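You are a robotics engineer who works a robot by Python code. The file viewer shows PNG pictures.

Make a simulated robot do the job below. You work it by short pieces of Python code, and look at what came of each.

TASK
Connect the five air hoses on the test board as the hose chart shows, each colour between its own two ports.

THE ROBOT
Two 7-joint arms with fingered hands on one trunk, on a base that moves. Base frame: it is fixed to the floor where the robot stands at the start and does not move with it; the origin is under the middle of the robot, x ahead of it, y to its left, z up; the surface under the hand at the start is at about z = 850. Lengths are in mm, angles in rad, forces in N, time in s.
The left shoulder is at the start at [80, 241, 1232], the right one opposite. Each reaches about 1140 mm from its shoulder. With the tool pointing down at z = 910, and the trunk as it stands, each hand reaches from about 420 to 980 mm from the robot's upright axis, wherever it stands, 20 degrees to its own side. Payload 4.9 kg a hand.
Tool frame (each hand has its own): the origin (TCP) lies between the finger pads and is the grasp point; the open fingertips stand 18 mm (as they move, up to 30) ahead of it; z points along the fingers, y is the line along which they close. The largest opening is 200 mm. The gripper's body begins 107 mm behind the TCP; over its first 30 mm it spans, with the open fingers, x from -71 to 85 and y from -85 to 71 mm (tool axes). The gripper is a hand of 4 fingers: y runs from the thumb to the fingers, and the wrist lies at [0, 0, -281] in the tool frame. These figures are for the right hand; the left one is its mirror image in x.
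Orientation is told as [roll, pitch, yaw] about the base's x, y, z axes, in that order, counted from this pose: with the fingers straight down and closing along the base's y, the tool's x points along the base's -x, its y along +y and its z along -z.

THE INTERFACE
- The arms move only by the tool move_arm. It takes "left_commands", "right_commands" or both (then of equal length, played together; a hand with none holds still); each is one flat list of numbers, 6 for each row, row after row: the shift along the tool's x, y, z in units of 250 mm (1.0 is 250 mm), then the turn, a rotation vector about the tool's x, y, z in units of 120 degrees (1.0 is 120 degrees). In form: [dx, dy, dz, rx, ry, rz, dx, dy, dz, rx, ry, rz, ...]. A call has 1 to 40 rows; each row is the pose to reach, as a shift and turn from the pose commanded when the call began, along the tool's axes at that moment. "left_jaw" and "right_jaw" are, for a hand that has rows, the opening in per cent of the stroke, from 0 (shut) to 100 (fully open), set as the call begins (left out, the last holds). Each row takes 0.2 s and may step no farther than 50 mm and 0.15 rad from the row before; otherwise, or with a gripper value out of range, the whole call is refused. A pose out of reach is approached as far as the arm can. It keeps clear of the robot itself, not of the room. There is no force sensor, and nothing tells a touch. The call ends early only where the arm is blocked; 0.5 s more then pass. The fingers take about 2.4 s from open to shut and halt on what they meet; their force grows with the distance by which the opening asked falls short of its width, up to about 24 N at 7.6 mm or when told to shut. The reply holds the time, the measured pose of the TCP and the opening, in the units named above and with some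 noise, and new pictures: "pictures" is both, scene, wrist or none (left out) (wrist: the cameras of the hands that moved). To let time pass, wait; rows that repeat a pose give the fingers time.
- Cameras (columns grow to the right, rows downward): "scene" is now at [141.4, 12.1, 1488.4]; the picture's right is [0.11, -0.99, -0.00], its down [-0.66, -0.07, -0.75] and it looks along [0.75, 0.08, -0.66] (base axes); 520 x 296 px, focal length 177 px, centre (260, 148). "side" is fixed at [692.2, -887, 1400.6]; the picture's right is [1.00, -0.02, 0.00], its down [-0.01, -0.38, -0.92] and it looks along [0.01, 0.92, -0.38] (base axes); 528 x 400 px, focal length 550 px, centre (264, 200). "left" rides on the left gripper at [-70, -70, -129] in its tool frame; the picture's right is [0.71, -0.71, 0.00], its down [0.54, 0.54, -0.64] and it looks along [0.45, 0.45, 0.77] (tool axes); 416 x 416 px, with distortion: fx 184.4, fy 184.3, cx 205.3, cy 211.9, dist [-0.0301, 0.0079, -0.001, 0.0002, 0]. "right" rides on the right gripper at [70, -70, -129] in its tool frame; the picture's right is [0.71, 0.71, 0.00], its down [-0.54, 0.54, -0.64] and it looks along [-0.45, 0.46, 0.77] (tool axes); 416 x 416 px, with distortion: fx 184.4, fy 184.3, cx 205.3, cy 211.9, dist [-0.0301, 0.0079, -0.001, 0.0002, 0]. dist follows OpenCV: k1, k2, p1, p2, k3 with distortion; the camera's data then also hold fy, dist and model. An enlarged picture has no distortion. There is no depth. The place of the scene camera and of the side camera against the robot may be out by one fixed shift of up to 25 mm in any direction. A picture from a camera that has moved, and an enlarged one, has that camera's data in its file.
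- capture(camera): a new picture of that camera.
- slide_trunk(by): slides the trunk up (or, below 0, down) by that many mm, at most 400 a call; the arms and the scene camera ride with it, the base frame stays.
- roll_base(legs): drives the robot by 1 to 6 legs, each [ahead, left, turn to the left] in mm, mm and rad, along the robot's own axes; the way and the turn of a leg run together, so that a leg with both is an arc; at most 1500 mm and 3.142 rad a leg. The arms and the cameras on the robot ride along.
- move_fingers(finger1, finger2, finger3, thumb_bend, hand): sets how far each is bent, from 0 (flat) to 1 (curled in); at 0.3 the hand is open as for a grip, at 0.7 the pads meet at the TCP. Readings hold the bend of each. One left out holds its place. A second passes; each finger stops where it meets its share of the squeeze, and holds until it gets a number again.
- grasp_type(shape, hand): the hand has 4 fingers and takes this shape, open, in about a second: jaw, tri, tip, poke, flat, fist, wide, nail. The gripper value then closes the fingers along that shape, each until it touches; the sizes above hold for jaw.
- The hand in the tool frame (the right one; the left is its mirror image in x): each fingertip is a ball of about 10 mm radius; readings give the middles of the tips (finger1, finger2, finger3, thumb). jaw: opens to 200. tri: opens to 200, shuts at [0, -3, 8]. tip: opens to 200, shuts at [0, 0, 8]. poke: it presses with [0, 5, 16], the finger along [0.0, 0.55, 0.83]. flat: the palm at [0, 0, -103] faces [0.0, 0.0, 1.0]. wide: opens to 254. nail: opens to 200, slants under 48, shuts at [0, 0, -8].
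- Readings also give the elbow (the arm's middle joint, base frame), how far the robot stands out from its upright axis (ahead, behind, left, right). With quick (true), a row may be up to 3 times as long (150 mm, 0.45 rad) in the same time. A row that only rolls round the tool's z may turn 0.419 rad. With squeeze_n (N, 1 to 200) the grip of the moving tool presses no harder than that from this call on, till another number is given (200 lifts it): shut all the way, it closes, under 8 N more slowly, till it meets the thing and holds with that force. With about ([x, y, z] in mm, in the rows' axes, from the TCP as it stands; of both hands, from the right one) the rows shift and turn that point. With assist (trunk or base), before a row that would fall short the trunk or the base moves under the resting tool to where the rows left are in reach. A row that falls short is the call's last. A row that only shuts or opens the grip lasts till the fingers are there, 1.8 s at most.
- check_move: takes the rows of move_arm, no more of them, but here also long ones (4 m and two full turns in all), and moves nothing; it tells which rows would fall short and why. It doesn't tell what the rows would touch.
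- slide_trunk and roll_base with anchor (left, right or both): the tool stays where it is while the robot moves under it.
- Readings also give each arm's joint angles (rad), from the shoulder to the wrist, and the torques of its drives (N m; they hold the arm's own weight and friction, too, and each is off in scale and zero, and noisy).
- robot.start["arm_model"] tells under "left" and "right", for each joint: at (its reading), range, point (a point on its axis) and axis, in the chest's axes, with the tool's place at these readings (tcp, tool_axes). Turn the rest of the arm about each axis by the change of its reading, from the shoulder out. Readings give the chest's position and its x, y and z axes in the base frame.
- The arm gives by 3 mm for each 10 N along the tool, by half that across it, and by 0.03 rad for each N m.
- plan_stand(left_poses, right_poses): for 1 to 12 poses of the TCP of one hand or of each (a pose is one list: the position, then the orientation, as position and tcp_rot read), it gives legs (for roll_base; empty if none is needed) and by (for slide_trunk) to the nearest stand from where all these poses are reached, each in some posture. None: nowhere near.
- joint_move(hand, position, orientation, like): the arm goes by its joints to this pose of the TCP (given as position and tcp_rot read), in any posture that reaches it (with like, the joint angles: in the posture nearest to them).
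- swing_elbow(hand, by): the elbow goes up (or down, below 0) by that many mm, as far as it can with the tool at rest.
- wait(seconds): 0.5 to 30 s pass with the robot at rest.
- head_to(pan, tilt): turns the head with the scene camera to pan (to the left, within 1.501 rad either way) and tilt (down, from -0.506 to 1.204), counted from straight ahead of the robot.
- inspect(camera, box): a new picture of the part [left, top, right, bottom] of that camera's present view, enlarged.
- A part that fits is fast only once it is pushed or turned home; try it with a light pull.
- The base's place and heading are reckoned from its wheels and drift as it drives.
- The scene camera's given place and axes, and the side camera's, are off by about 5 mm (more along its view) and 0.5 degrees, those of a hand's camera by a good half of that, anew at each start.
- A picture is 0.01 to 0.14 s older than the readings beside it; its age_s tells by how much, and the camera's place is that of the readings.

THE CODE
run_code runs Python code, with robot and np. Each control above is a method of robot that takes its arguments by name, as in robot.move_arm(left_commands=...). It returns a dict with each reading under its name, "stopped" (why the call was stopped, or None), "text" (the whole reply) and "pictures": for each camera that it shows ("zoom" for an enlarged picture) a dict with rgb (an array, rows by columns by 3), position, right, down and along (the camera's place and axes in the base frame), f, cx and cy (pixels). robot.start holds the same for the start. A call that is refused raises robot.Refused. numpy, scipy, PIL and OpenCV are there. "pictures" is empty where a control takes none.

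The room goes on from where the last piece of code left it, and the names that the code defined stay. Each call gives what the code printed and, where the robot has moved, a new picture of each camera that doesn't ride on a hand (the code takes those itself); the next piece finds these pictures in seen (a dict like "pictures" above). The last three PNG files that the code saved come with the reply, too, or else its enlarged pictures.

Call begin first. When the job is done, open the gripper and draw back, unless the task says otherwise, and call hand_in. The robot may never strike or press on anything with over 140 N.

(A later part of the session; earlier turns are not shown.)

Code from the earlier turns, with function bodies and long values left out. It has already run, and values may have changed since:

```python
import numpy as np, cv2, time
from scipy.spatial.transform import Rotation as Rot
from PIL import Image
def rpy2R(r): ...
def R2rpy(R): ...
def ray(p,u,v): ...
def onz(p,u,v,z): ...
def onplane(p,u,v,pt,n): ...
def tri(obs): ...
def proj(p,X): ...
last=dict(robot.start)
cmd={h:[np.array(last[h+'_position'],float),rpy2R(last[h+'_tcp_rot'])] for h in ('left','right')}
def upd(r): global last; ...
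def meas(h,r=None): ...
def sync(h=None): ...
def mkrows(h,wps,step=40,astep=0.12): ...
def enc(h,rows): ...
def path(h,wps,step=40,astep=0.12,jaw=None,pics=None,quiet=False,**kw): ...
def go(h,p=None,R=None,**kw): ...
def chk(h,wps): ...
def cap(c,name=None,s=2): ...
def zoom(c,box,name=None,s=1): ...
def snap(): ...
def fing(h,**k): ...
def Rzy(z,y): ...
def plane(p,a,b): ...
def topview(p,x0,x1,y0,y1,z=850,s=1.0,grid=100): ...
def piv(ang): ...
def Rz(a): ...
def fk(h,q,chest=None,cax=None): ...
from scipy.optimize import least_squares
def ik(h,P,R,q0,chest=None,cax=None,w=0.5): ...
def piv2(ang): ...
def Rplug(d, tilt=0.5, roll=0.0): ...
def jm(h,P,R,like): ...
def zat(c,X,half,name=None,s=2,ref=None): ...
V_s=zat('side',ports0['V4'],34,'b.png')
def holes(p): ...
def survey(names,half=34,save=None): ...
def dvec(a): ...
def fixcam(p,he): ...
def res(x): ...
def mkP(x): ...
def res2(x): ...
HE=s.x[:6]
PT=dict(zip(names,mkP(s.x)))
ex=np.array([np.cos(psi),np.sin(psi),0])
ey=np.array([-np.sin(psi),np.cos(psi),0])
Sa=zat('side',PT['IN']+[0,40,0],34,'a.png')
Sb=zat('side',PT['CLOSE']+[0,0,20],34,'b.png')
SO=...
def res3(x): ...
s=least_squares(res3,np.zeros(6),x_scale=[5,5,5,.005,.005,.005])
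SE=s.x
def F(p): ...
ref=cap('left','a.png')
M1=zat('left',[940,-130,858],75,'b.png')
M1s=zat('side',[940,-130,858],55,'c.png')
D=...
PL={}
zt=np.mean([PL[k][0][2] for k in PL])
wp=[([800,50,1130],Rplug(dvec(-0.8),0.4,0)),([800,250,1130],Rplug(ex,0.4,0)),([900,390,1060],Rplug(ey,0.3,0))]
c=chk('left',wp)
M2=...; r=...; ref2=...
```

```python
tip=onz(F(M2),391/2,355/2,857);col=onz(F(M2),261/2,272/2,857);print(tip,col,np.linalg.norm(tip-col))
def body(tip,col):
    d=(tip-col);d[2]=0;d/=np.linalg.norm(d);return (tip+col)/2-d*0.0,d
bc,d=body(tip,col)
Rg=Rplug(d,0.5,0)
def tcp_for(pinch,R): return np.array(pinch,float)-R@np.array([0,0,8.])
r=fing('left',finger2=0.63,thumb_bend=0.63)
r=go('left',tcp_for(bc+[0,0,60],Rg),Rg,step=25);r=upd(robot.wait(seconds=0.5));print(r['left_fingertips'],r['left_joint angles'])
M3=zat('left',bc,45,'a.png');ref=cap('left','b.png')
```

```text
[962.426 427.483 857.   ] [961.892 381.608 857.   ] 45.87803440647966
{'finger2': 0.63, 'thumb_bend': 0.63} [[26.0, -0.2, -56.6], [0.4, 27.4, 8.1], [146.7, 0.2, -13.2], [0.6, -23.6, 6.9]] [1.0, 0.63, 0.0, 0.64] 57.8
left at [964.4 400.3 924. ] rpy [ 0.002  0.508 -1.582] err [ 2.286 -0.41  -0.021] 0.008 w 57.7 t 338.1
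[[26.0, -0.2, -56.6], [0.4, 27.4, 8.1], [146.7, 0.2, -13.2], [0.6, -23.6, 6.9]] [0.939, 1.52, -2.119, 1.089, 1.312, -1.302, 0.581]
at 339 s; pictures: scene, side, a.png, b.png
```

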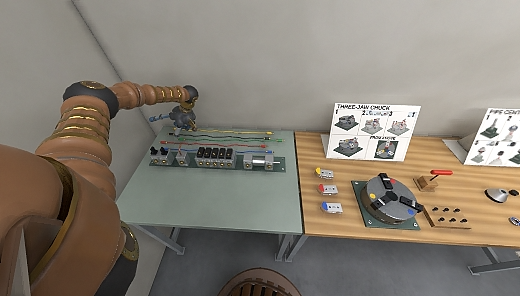

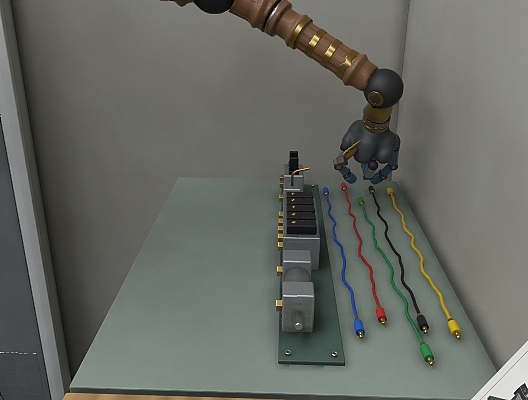

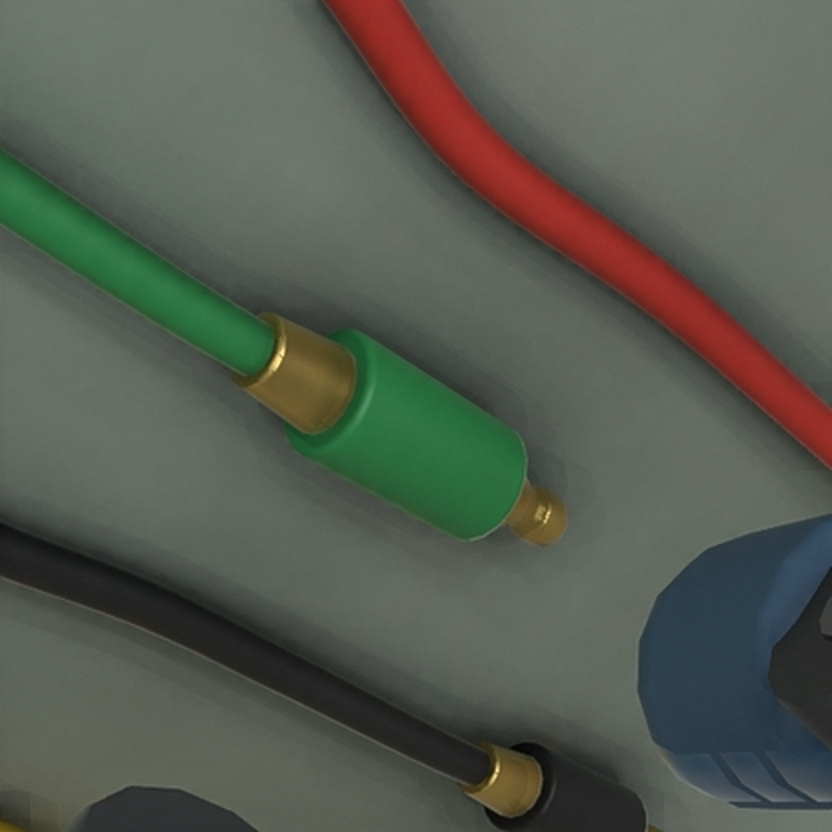

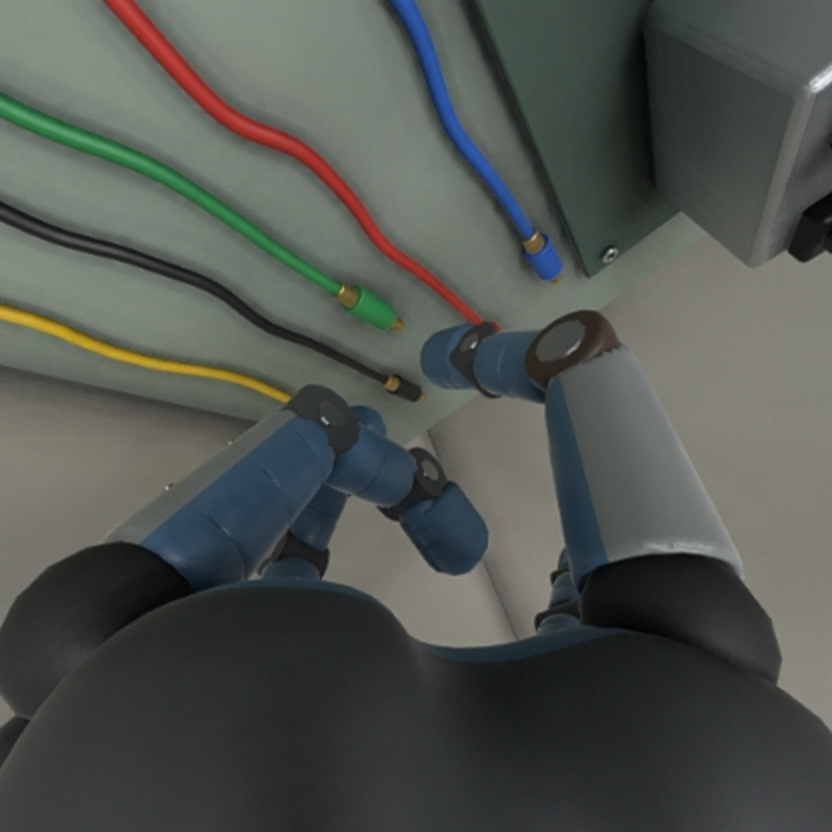

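```python
t3,e=tri([(F(M2),391/2,355/2),(F(M3),541/2,519/2)]);c3,e2=tri([(F(M2),261/2,272/2),(F(M3),257/2,348/2)]);print(t3,e,c3,e2)
print(onz(F(M3),541/2,519/2,857),onz(F(M3),257/2,348/2,857))
print('screw',tri([(F(ref2),491/2,256/2),(F(ref),610/2,255/2)]),'plate corner',tri([(F(ref2),486/2,272/2),(F(ref),588/2,276/2)]))
```

```text
[960.902 426.481 859.041] [0.5, 0.5] [961.421 381.876 855.988] [0.9, 0.9]
[961.351 428.403 857.   ] [959.97 380.98 857.  ]
screw (array([851.324, 504.065, 861.737]), [0.5, 0.5]) plate corner (array([865.379, 518.477, 854.684]), [0.1, 0.1])
at 339 s; pictures: none, as the robot has not moved
```

```python
def precise(P,R,n=2,tol=0.6,step=10,h='left'):
    # command so that the measured TCP lands on P
    P=np.array(P,float)
    for i in range(n):
        pm,Rm=meas(h);e=P-pm
        if np.linalg.norm(e)<tol: break
        r=go(h,cmd[h][0]+e,R,step=step,quiet=True)
    pm,Rm=meas(h);print('precise err',pm-P,Rot.from_matrix(Rm@R.T).as_rotvec())
def tipsw(h='left'):
    pm,Rm=meas(h);return np.array(last[h+'_fingertips'])@Rm.T+pm
bc=np.array([960.7,404.7,857]);d=np.array([0.02,1,0]);Rg=Rplug(d,0.5,0)
r=fing('left',finger2=0.645,thumb_bend=0.638)
r=go('left',tcp_for(bc+[0,0,22],Rg),Rg,step=12)
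precise(tcp_for(bc+[0,0,22],Rg),Rg)
precise(tcp_for(bc+[0,0,5],Rg),Rg,step=5)
print(tipsw())
M4=zat('left',bc,45,'a.png');M4s=zat('side',bc+[0,0,20],34,'b.png')
```

```text
{'finger2': 0.645, 'thumb_bend': 0.638} [[26.0, -0.2, -56.6], [0.2, 25.2, 8.5], [146.7, 0.2, -13.2], [0.6, -23.6, 6.9]] [1.0, 0.64, 0.0, 0.64] 57.7
left at [962.1 399.2 886.4] rpy [-0.002  0.5   -1.591] err [ 1.477 -1.665  0.379] 0.002 w 57.7 t 341.2
precise err [-0.223  0.535  0.679] [0.001 0.002 0.001]
precise err [0.377 0.635 0.579] [0.011 0.007 0.002]
[[961.142 396.494 931.685]
 [986.223 405.371 862.108]
 [964.003 522.969 952.856]
 [937.436 405.83  864.04 ]]
at 345 s; pictures: scene, side, a.png, b.png
```

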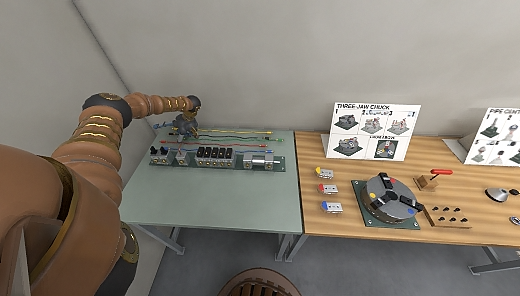

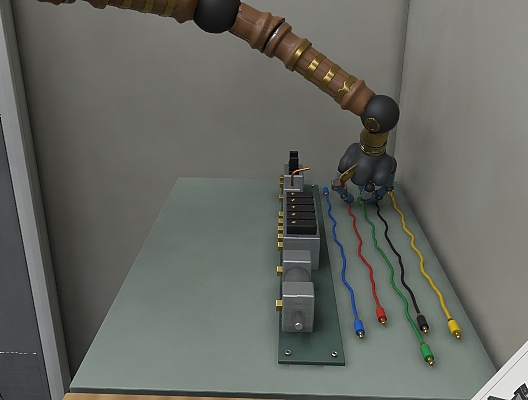

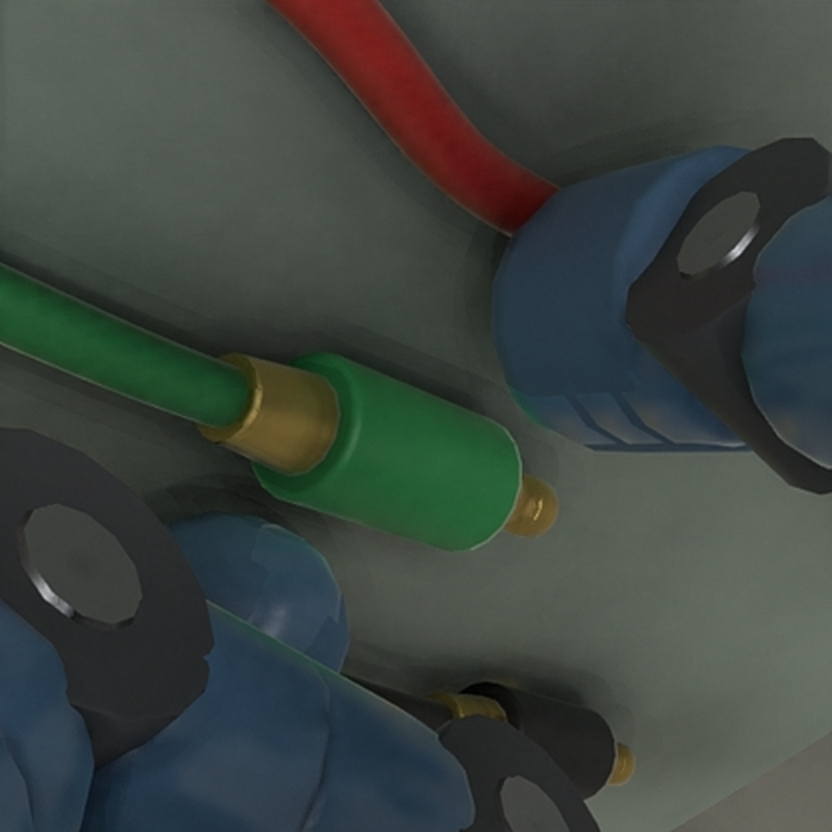

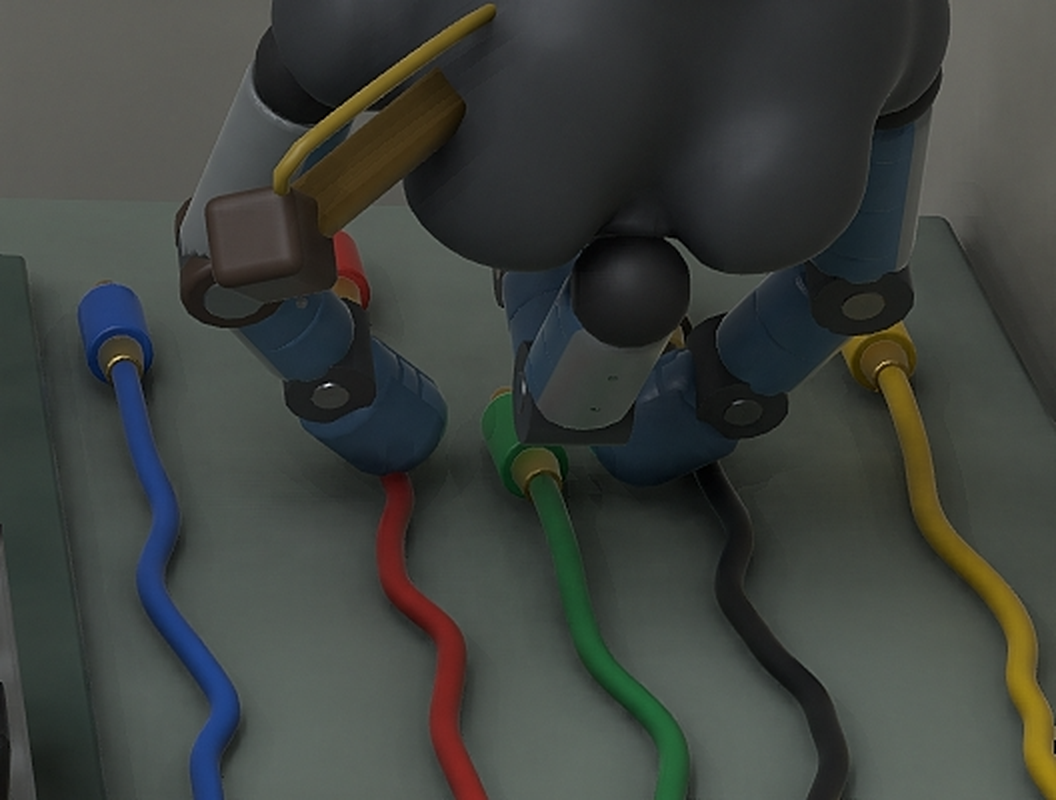

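```python
r=fing('left',finger2=0.66,thumb_bend=0.66)
r=go('left',cmd['left'][0]+[0,0,-2.5],step=2);print(tipsw(),r['left_joint torques'])
M4=zat('left',bc,45,'a.png')
r=fing('left',finger2=0.705,thumb_bend=0.705)
r=upd(robot.wait(seconds=0.7));print(r['left_fingertips'],tipsw())
M5=zat('left',bc,45,'b.png')
```

```text
{'finger2': 0.66, 'thumb_bend': 0.66} [[26.0, -0.2, -56.6], [0.2, 19.2, 9.1], [146.7, 0.2, -13.2], [-0.3, -19.6, 7.2]] [1.0, 0.66, 0.0, 0.66] 57.2
left at [958.5 400.9 871.2] rpy [-0.011  0.512 -1.596] err [-1.217 -0.127  9.497] 0.015 w 56.5 t 347.0
[[958.795 395.828 933.279]
 [979.107 405.    862.983]
 [961.905 522.275 954.576]
 [940.603 404.249 865.025]] [0.14, 32.29, 9.28, -2.64, 0.13, 3.47, 0.17]
{'finger2': 0.705, 'thumb_bend': 0.705} [[26.0, -0.2, -56.6], [4.0, 16.8, 11.6], [146.7, 0.2, -13.2], [0.3, -7.9, 8.1]] [1.0, 0.66, 0.0, 0.72] 55.4
[[26.0, -0.2, -56.6], [2.1, 16.2, 11.0], [146.7, 0.2, -13.2], [0.1, -9.2, 7.9]] [[961.242 395.816 932.378]
 [978.745 407.683 861.931]
 [963.919 522.293 953.559]
 [953.265 404.933 863.346]]
at 349 s; pictures: scene, side, a.png, b.png
```

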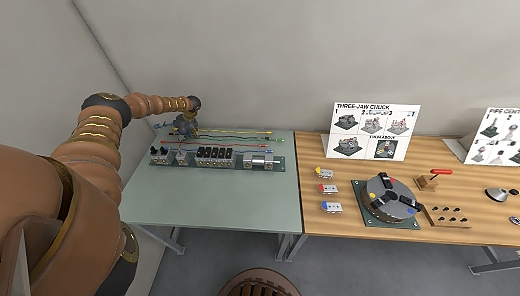

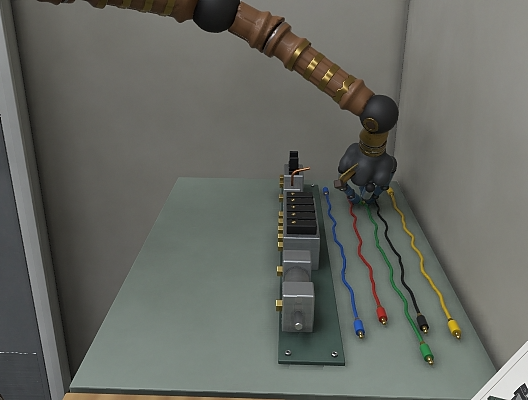

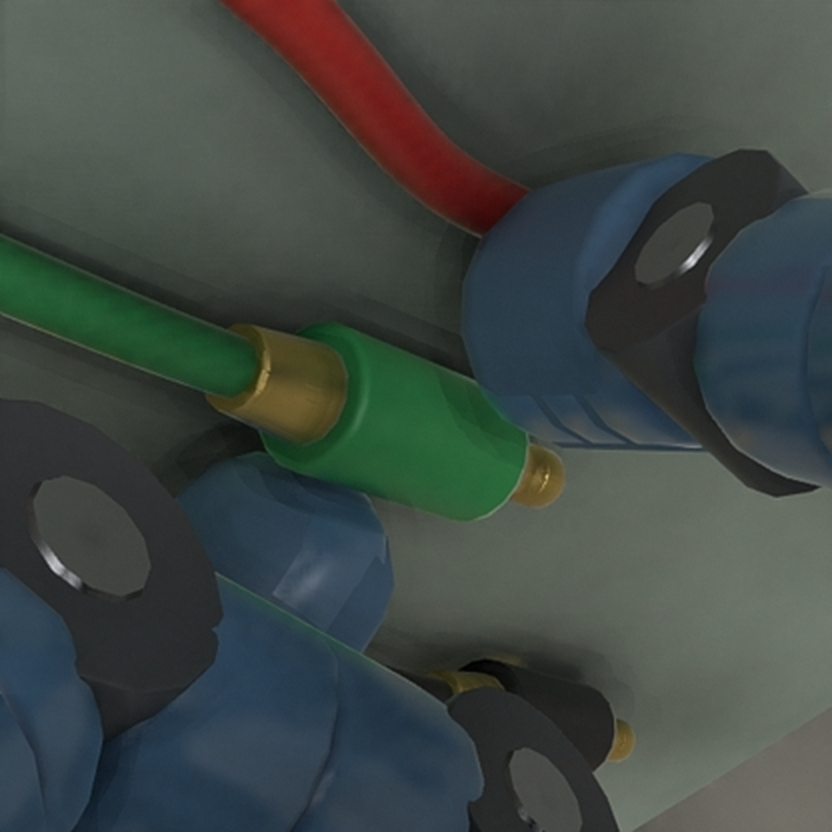

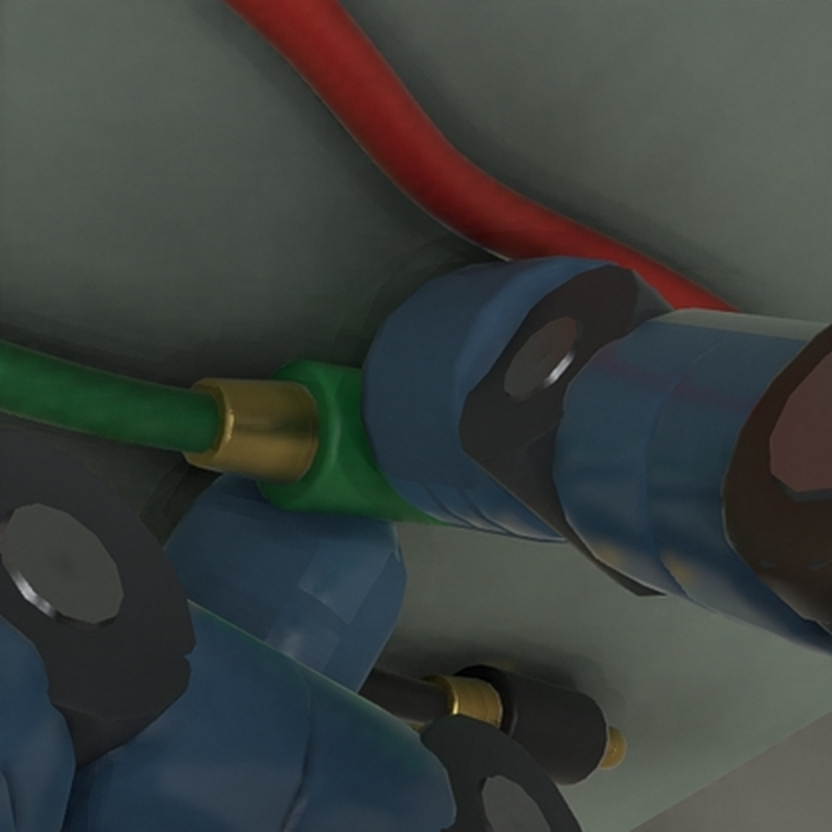

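```python
r=go('left',cmd['left'][0]+[0,0,9],step=3);print(r['left_fingertips'],r['left_joint torques'])
A=zat('left',bc,45)
r=go('left',cmd['left'][0]+[0,0,25],step=5);print(r['left_fingertips'],r['left_joint torques'])
B=zat('left',meas('left')[0],45)
Image.fromarray(np.hstack([A['rgb'],B['rgb']])).resize((1664,832),Image.LANCZOS).save('a.png')
M4s=zat('side',bc+[0,0,30],34,'b.png')
```

```text
left at [961.1 402.4 875. ] rpy [ 0.008  0.508 -1.584] err [1.383 1.373 4.297] 0.011 w 52.8 t 350.2
[[26.0, -0.2, -56.6], [-1.9, 16.9, 12.5], [146.7, 0.2, -13.2], [-0.2, -4.9, 4.7]] [0.97, 36.95, 9.96, -1.5, 0.47, 0.74, -0.01]
left at [960.9 400.2 897.5] rpy [ 0.003  0.503 -1.588] err [ 1.183 -0.827  1.797] 0.004 w 54.0 t 351.8
[[26.0, -0.2, -56.6], [-14.1, 6.9, 8.0], [146.7, 0.2, -13.2], [0.4, -6.6, 6.3]] [2.13, 42.19, 10.88, -3.58, -0.62, -0.48, 0.06]
at 352 s; pictures: scene, side, a.png, b.png
```

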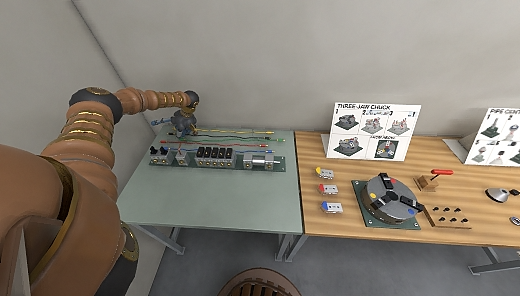

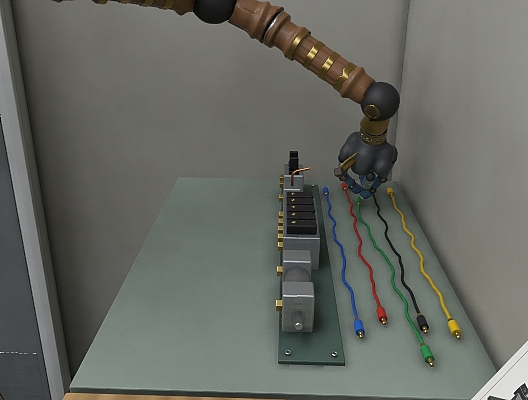

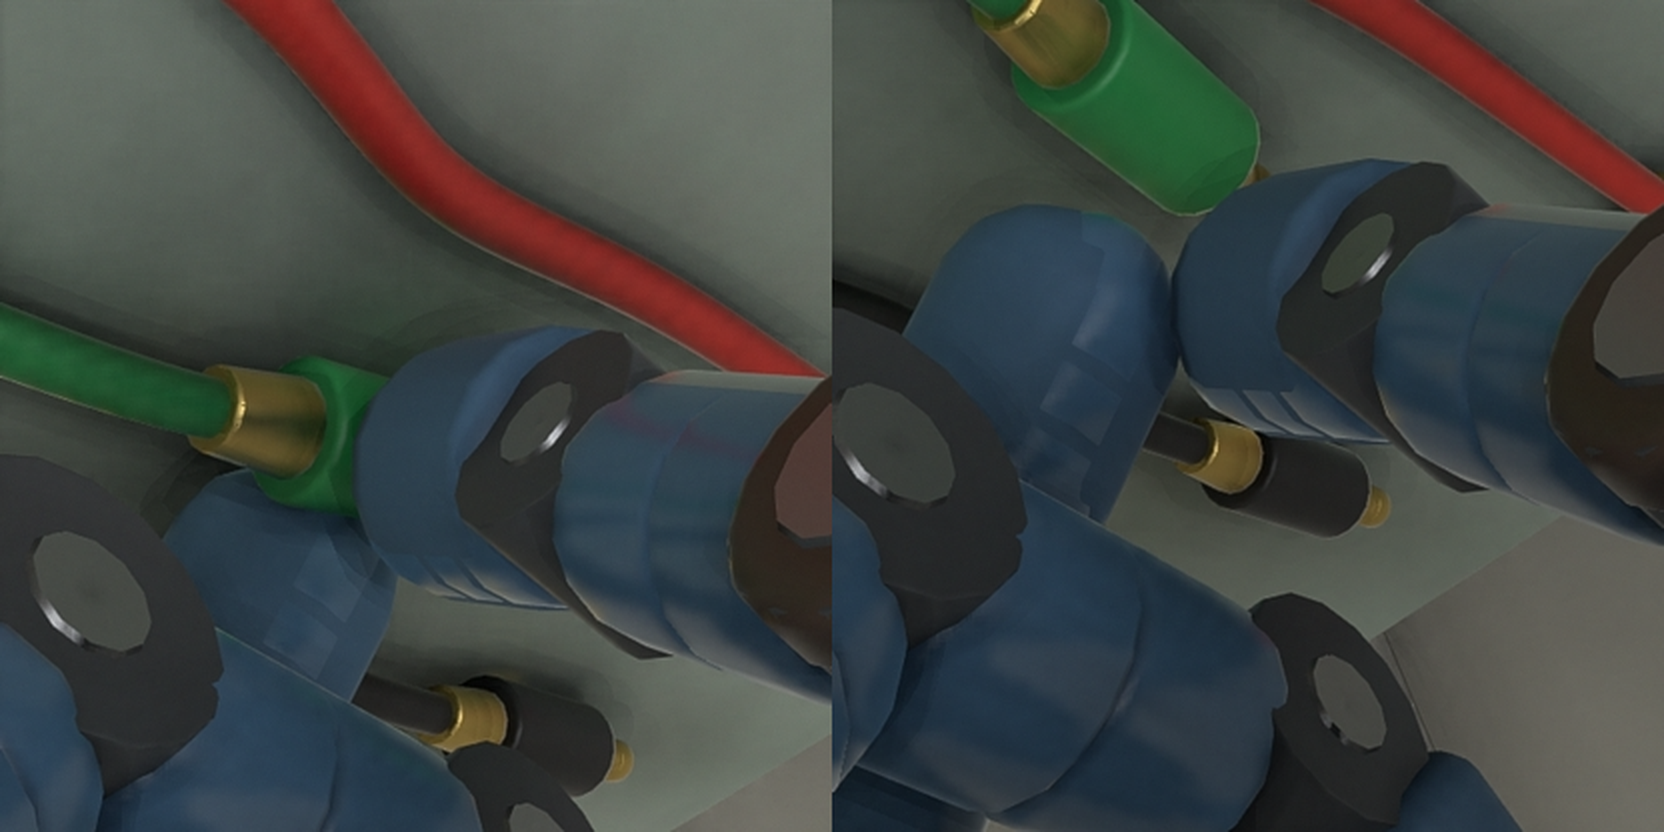

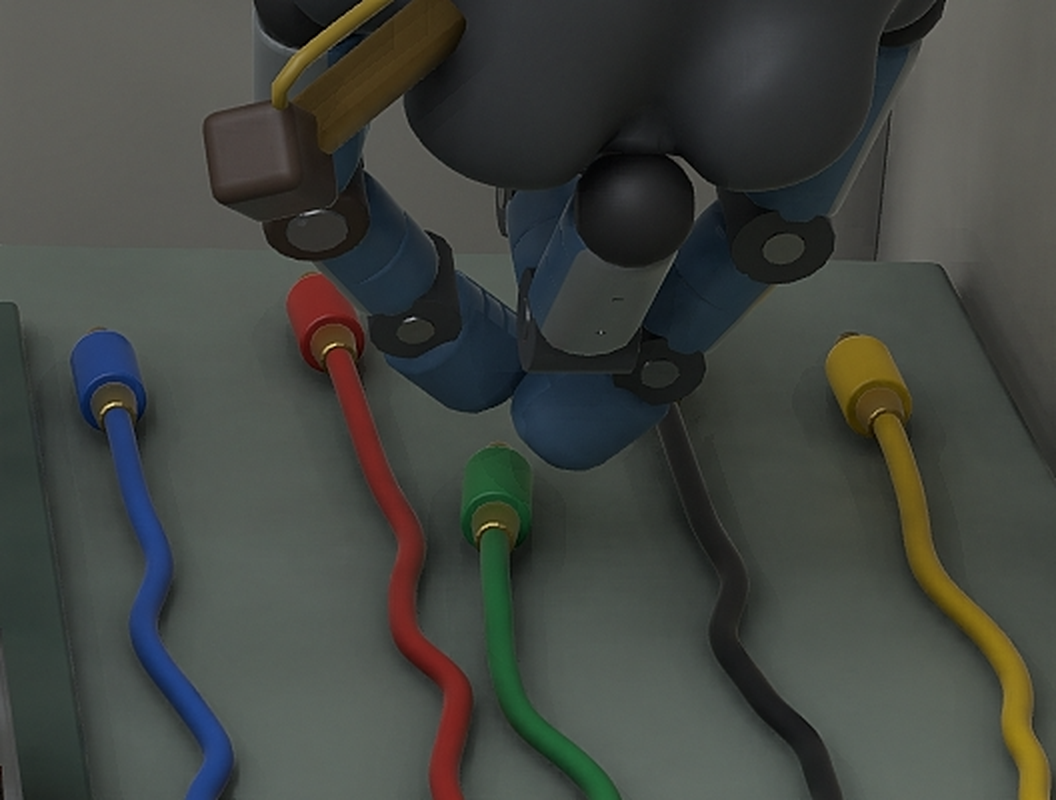

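```python
r=fing('left',finger2=0.6,thumb_bend=0.6)
r=go('left',cmd['left'][0]+[-20,0,190],step=25)
wp=[([780,200,1130],Rplug(ex,0.3,0)),([660,-150,1080],Rplug([0.03,-1,0],0.35,0))]
r=path('left',wp)
r=upd(robot.grasp_type(shape='tip',hand='left'));r=upd(robot.wait(seconds=2));print(r['left_fingertips'])
ims=[]
for sh in ('tip','nail'):
    r=upd(robot.grasp_type(shape=sh,hand='left'))
    for j in (12,7):
        r=go('left',jaw=j,quiet=True);r=upd(robot.wait(seconds=2.5));print(sh,j,r['left_fingertips'],r['left_bend'],r['left_gripper_width'])
    p=zat('side',meas('left')[0]+[0,0,15],40);ims.append(p['rgb'])
    print(proj(F(p),tipsw()),p['f']/np.linalg.norm(meas('left')[0]-F(p)['position']))
    p=zat('left',meas('left')[0],45);ims.append(p['rgb'][:400])
Image.fromarray(np.hstack(ims[:2])).resize((1888,800),Image.LANCZOS).save('a.png');Image.fromarray(np.hstack(ims[2:])).resize((1888,800),Image.LANCZOS).save('b.png')
```

```text
{'finger2': 0.6, 'thumb_bend': 0.6} [[26.0, -0.2, -56.6], [-0.4, 25.2, 10.5], [146.7, 0.2, -13.2], [0.3, -36.1, 9.3]] [1.0, 0.63, 0.0, 0.6] 64.5
left at [ 939.7  399.4 1086.5] rpy [ 0.005  0.503 -1.589] err [-0.017 -1.627  0.797] 0.005 w 63.3 t 355.2
left at [ 659.7 -149.3 1077.2] rpy [-0.005  0.348  1.602] err [-0.3  0.7 -2.8] 0.006 w 63.3 t 361.3
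[[-146.2, -0.2, -13.0], [0.9, 110.4, 8.7], [146.7, 0.2, -13.2], [0.3, -110.1, 7.3]]
tip 12 [[-146.3, -0.1, -13.5], [-0.4, 21.3, 8.3], [140.4, 0.0, -8.6], [-0.9, -21.1, 7.9]] [0.0, 0.66, 0.0, 0.65] 25.6
tip 7 [[-139.9, 0.0, -8.1], [-0.1, 16.8, 7.6], [145.9, 0.2, -12.5], [-1.2, -17.4, 8.4]] [0.0, 0.67, 0.0, 0.67] 14.2
[[262.406 173.199]
 [202.381 250.232]
 [255.138 205.16 ]
 [322.744 249.383]] 3.5109585166589166
nail 12 [[-145.0, 0.2, -11.9], [-0.7, 22.1, -9.6], [145.9, 0.2, -12.5], [-0.2, -21.8, -7.6]] [0.0, 0.71, 0.0, 0.6] 24.7
nail 7 [[-145.6, 0.9, -12.6], [-0.5, 16.7, -7.6], [146.0, 0.4, -13.1], [-0.6, -16.3, -8.1]] [0.0, 0.73, 0.0, 0.62] 13.9
[[259.449 159.236]
 [201.263 196.752]
 [254.197 202.615]
 [317.397 191.826]] 3.5109585166589166
at 386 s; pictures: scene, side, a.png, b.png
```

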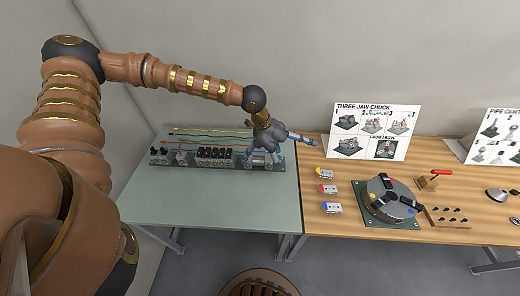

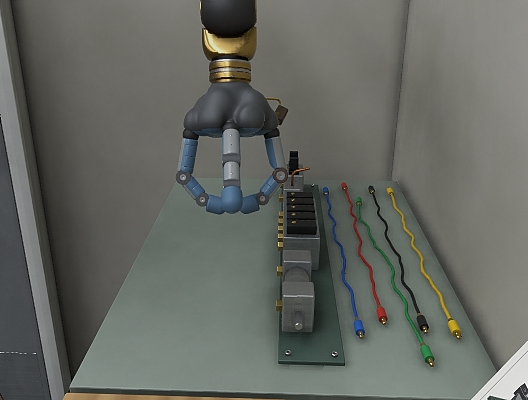

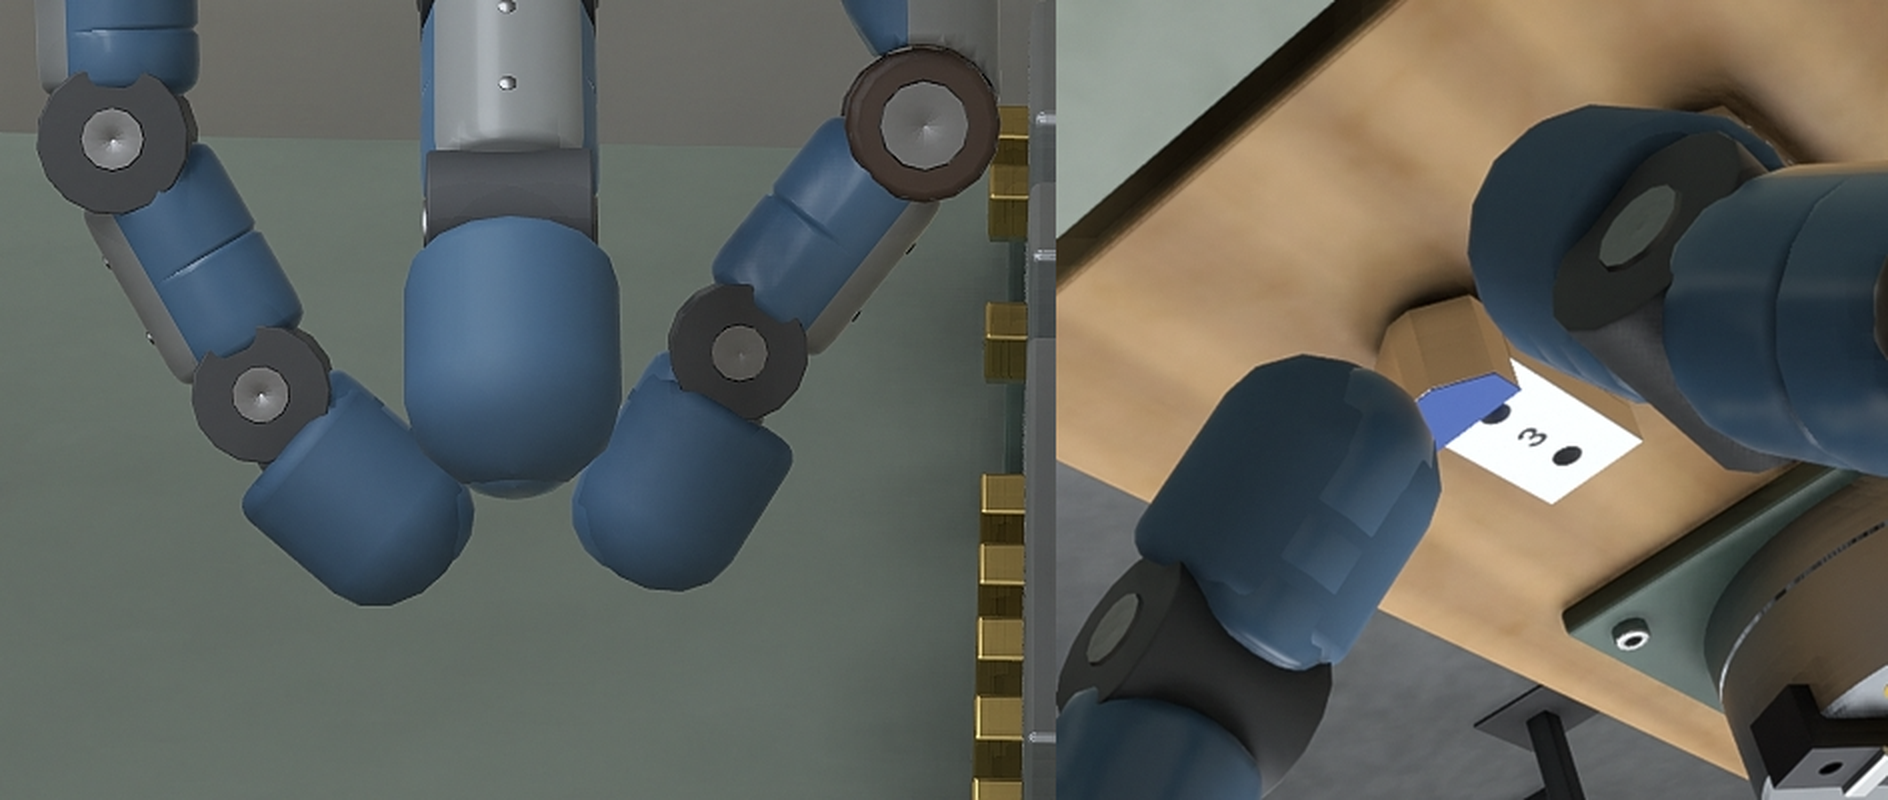

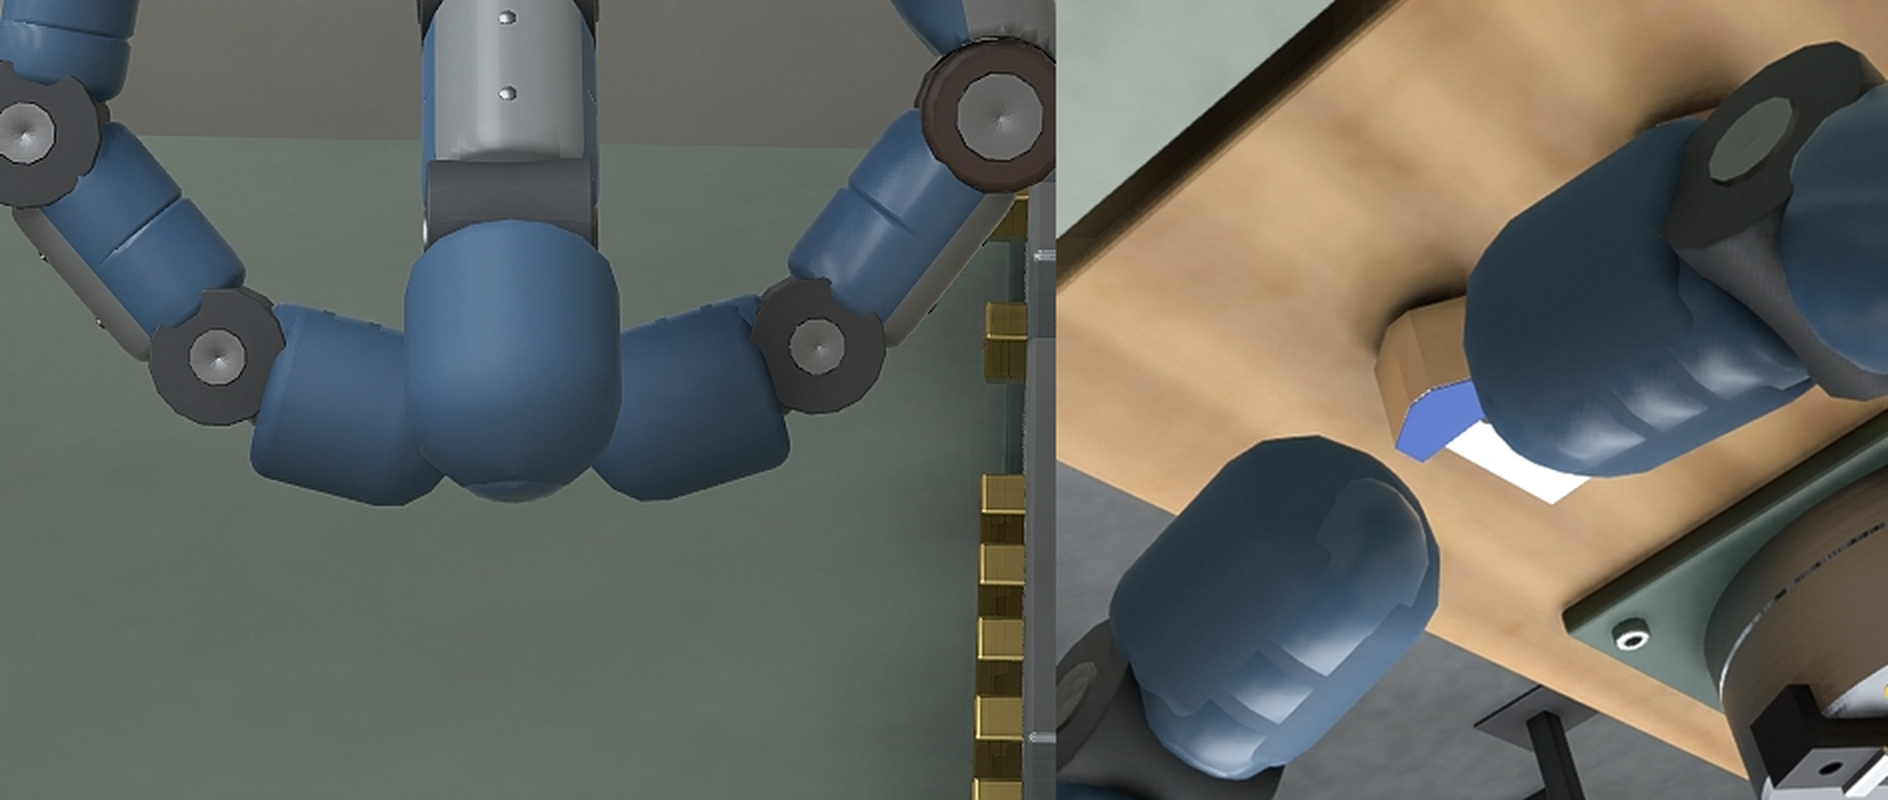

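```python
r=go('left',jaw=12,quiet=True)
wp=[([780,200,1130],Rplug(ex,0.2,0)),([945,380,1060],Rplug(ey,0.0,0)),([950,385,930],Rplug(ey,0.0,0))]
c=chk('left',wp)
r=path('left',wp);print(r['left_joint angles'],r['left_elbow'])
r=upd(robot.wait(seconds=0.5))
M3=zat('left',[950,395,857],45,'a.png');ref=cap('left','b.png')
```

```text
every row is in reach
left fingertips at the last pose, as now bent (base frame): [[942.0, 239.0, 943.0], [972.0, 383.0, 938.0], [959.0, 530.0, 943.0], [929.0, 386.0, 938.0]]
left at [950.1 384.9 929.3] rpy [ 0.003  0.005 -1.633] err [ 0.1 -0.1 -0.7] 0.006 w 23.9 t 393.8
[1.098, 1.524, -2.019, 1.051, 1.758, -1.155, 0.162] [563.4, 428.1, 1367.2]
at 394 s; pictures: scene, side, a.png, b.png
```

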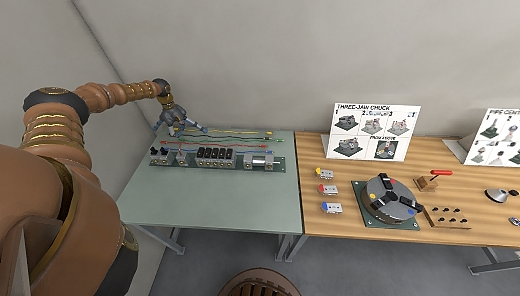

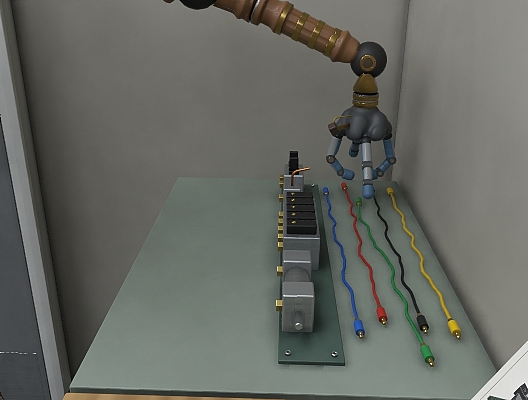

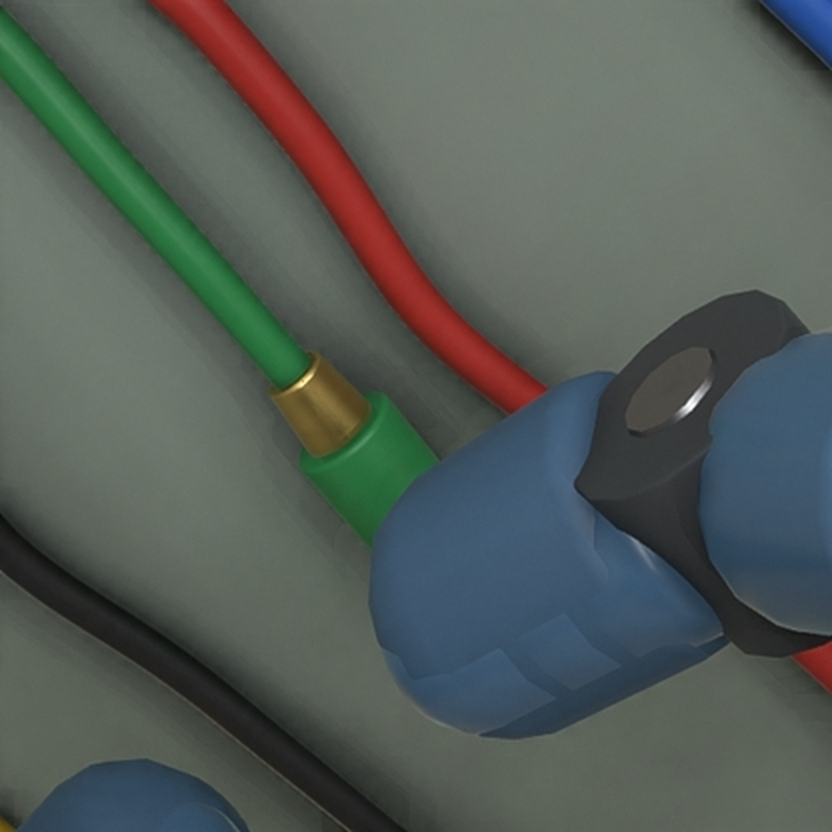

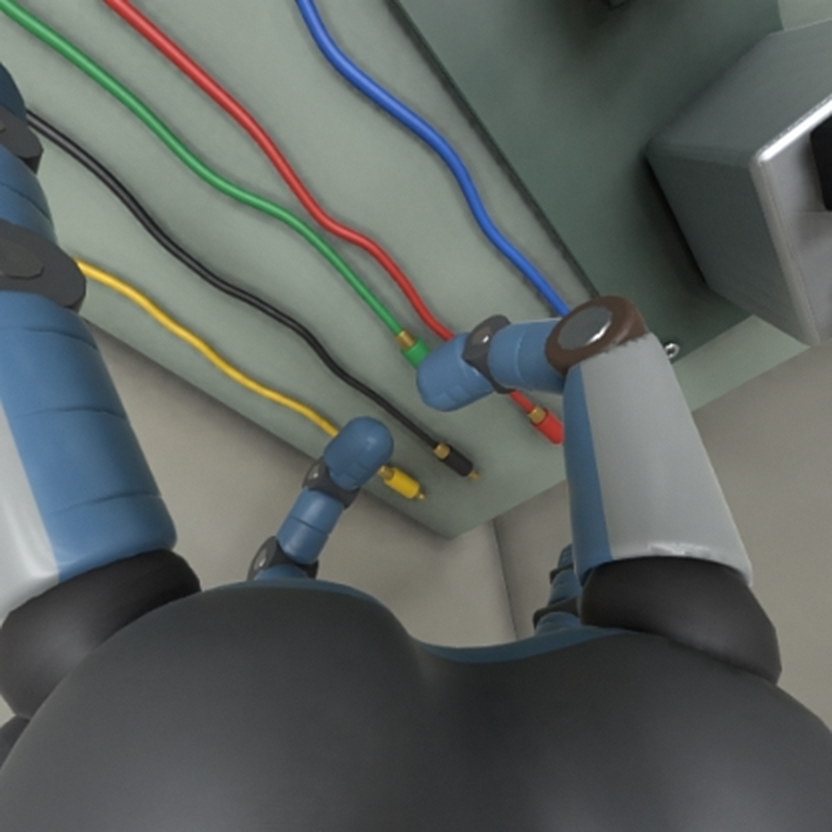

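```python
# plug model along axis s from body centre: collar -23.5..-13.5, body +-13.5, nipple to +26.5 (ball centre 23.5)
def plug_rings(c,d):
    d=np.array(d,float);d/=np.linalg.norm(d);a=np.cross(d,[0.3,0.1,1]);a/=np.linalg.norm(a);b=np.cross(d,a);th=np.linspace(0,2*np.pi,25)
    ring=lambda s,r:c+d*s+r*(np.outer(np.cos(th),a)+np.outer(np.sin(th),b))
    return [np.vstack([ring(-13.5,7),ring(13.5,7)]),np.vstack([ring(-23.5,3.8),ring(-13.5,4.8)]),np.vstack([ring(13.5,3),ring(23.5,3),ring(25.6,2.1),ring(26.5,0.1)])]
def overlay(p,plugs=(),pts=(),s=2):
    im=np.array(Image.fromarray(p['rgb']).resize((p['rgb'].shape[1]*s,p['rgb'].shape[0]*s),Image.LANCZOS));q=F(p)
    for c,d in plugs:
        for R_ in plug_rings(np.array(c,float),d):
            h=cv2.convexHull((proj(q,R_)*s*8).astype('int32'));cv2.polylines(im,[h],True,(255,0,255),1,cv2.LINE_AA,3)
    for X in pts:
        uv=proj(q,X)[0]*s;cv2.drawMarker(im,(int(round(uv[0])),int(round(uv[1]))),(0,255,255),0,14,1)
    return im
def save(name,*ims):
    h=min(i.shape[0] for i in ims);Image.fromarray(np.hstack([i[:h] for i in ims])).save(name)
r=go('left',[958,435,925]);r=upd(robot.wait(seconds=0.5))
M3=zat('left',[950,395,857],40,'a.png')
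```

```text
left at [959.7 435.3 924.9] rpy [ 0.003  0.003 -1.633] err [ 1.7  0.3 -0.1] 0.005 w 23.9 t 395.4
at 396 s; pictures: scene, side, a.png
```

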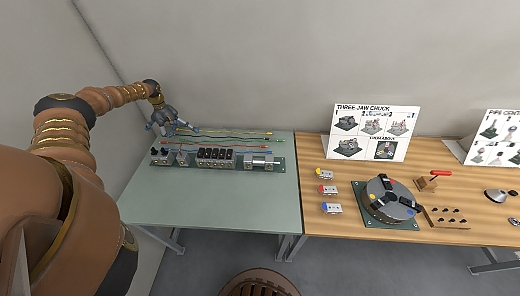

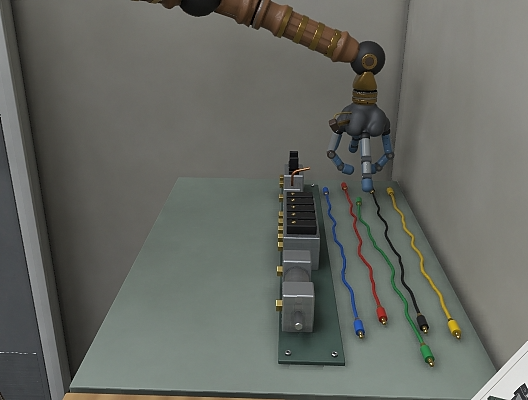

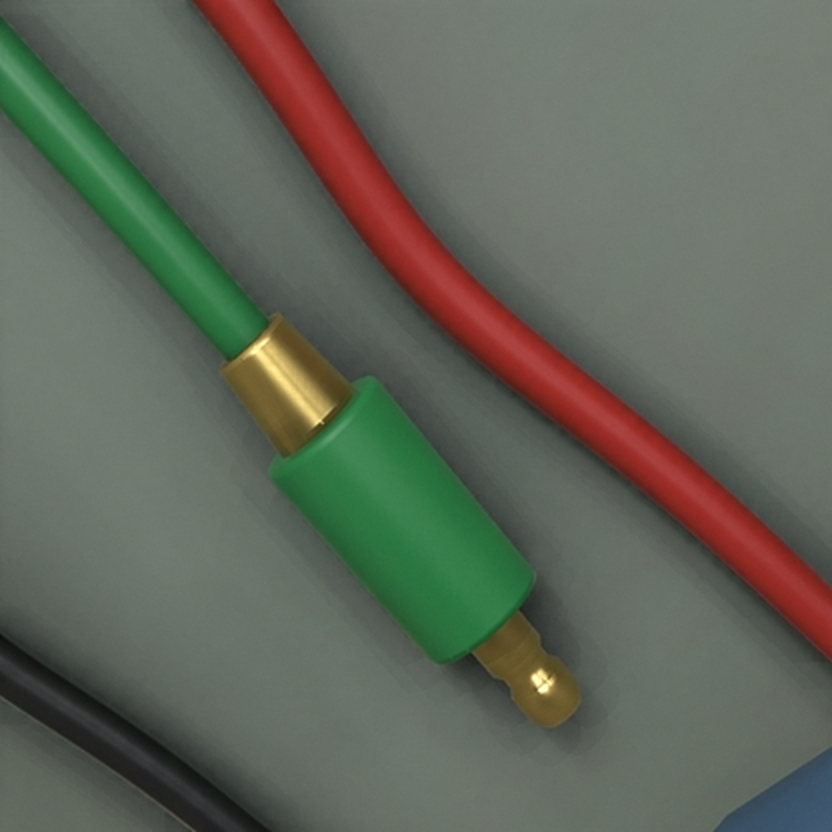

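```python
def lying(p,tipuv,coluv,z=857):
    t=onz(F(p),tipuv[0]/2,tipuv[1]/2,z);c=onz(F(p),coluv[0]/2,coluv[1]/2,z);L=np.linalg.norm(t-c);d=(t-c)/L
    print('centre',(t+c)/2,'d',d,'len',round(L,1));return (t+c)/2,d
bc,d=lying(M3,(550,696),(250,341))
save('a.png',overlay(M3,[(bc,d)]))
Rg=Rplug(d,0,0)
r=go('left',bc+[0,0,30],Rg,step=20,jaw=12)
precise(bc+[0,0,30],Rg)
base=cmd['left'][0].copy();e0=meas('left')[0]-base
for dz in (-20,-26,-28,-30,-32):
    r=go('left',base+[0,0,dz],step=6,quiet=True);e=meas('left')[0]-cmd['left'][0]-e0
    print(dz,meas('left')[0],e,tipsw()[:,2],r['left_joint torques'][1])
    if e[2]>1.8: break
M4=zat('left',bc,45,'b.png');M4s=zat('side',bc+[0,0,10],34,'c.png')
```

```text
centre [955.748 400.82  857.   ] d [0.202 0.979 0.   ] len 47.4
left at [955.7 400.  886.2] rpy [-0.003  0.008 -1.769] err [-0.048 -0.82  -0.8  ] 0.01 w 23.9 t 397.0
precise err [0.452 0.48  0.   ] [0.006 0.002 0.005]
-20 [956.4 401.7 868.2] [0.2 0.4 1.2] [879.634 876.276 882.467 876.525] 43.32
-26 [955.2 401.6 862.6] [-1.   0.3  1.6] [874.325 870.677 876.575 870.925] 44.34
-28 [956.5 401.  858.5] [ 0.3 -0.3 -0.5] [870.077 866.512 872.62  866.893] 44.15
-30 [957.3 401.5 856.9] [ 1.1  0.2 -0.1] [868.477 864.912 871.02  865.293] 44.01
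-32 [955.9 402.3 856.6] [-0.3  1.   1.6] [868.177 864.612 870.72  864.993] 43.25
at 403 s; pictures: scene, side, a.png, b.png, c.png
```

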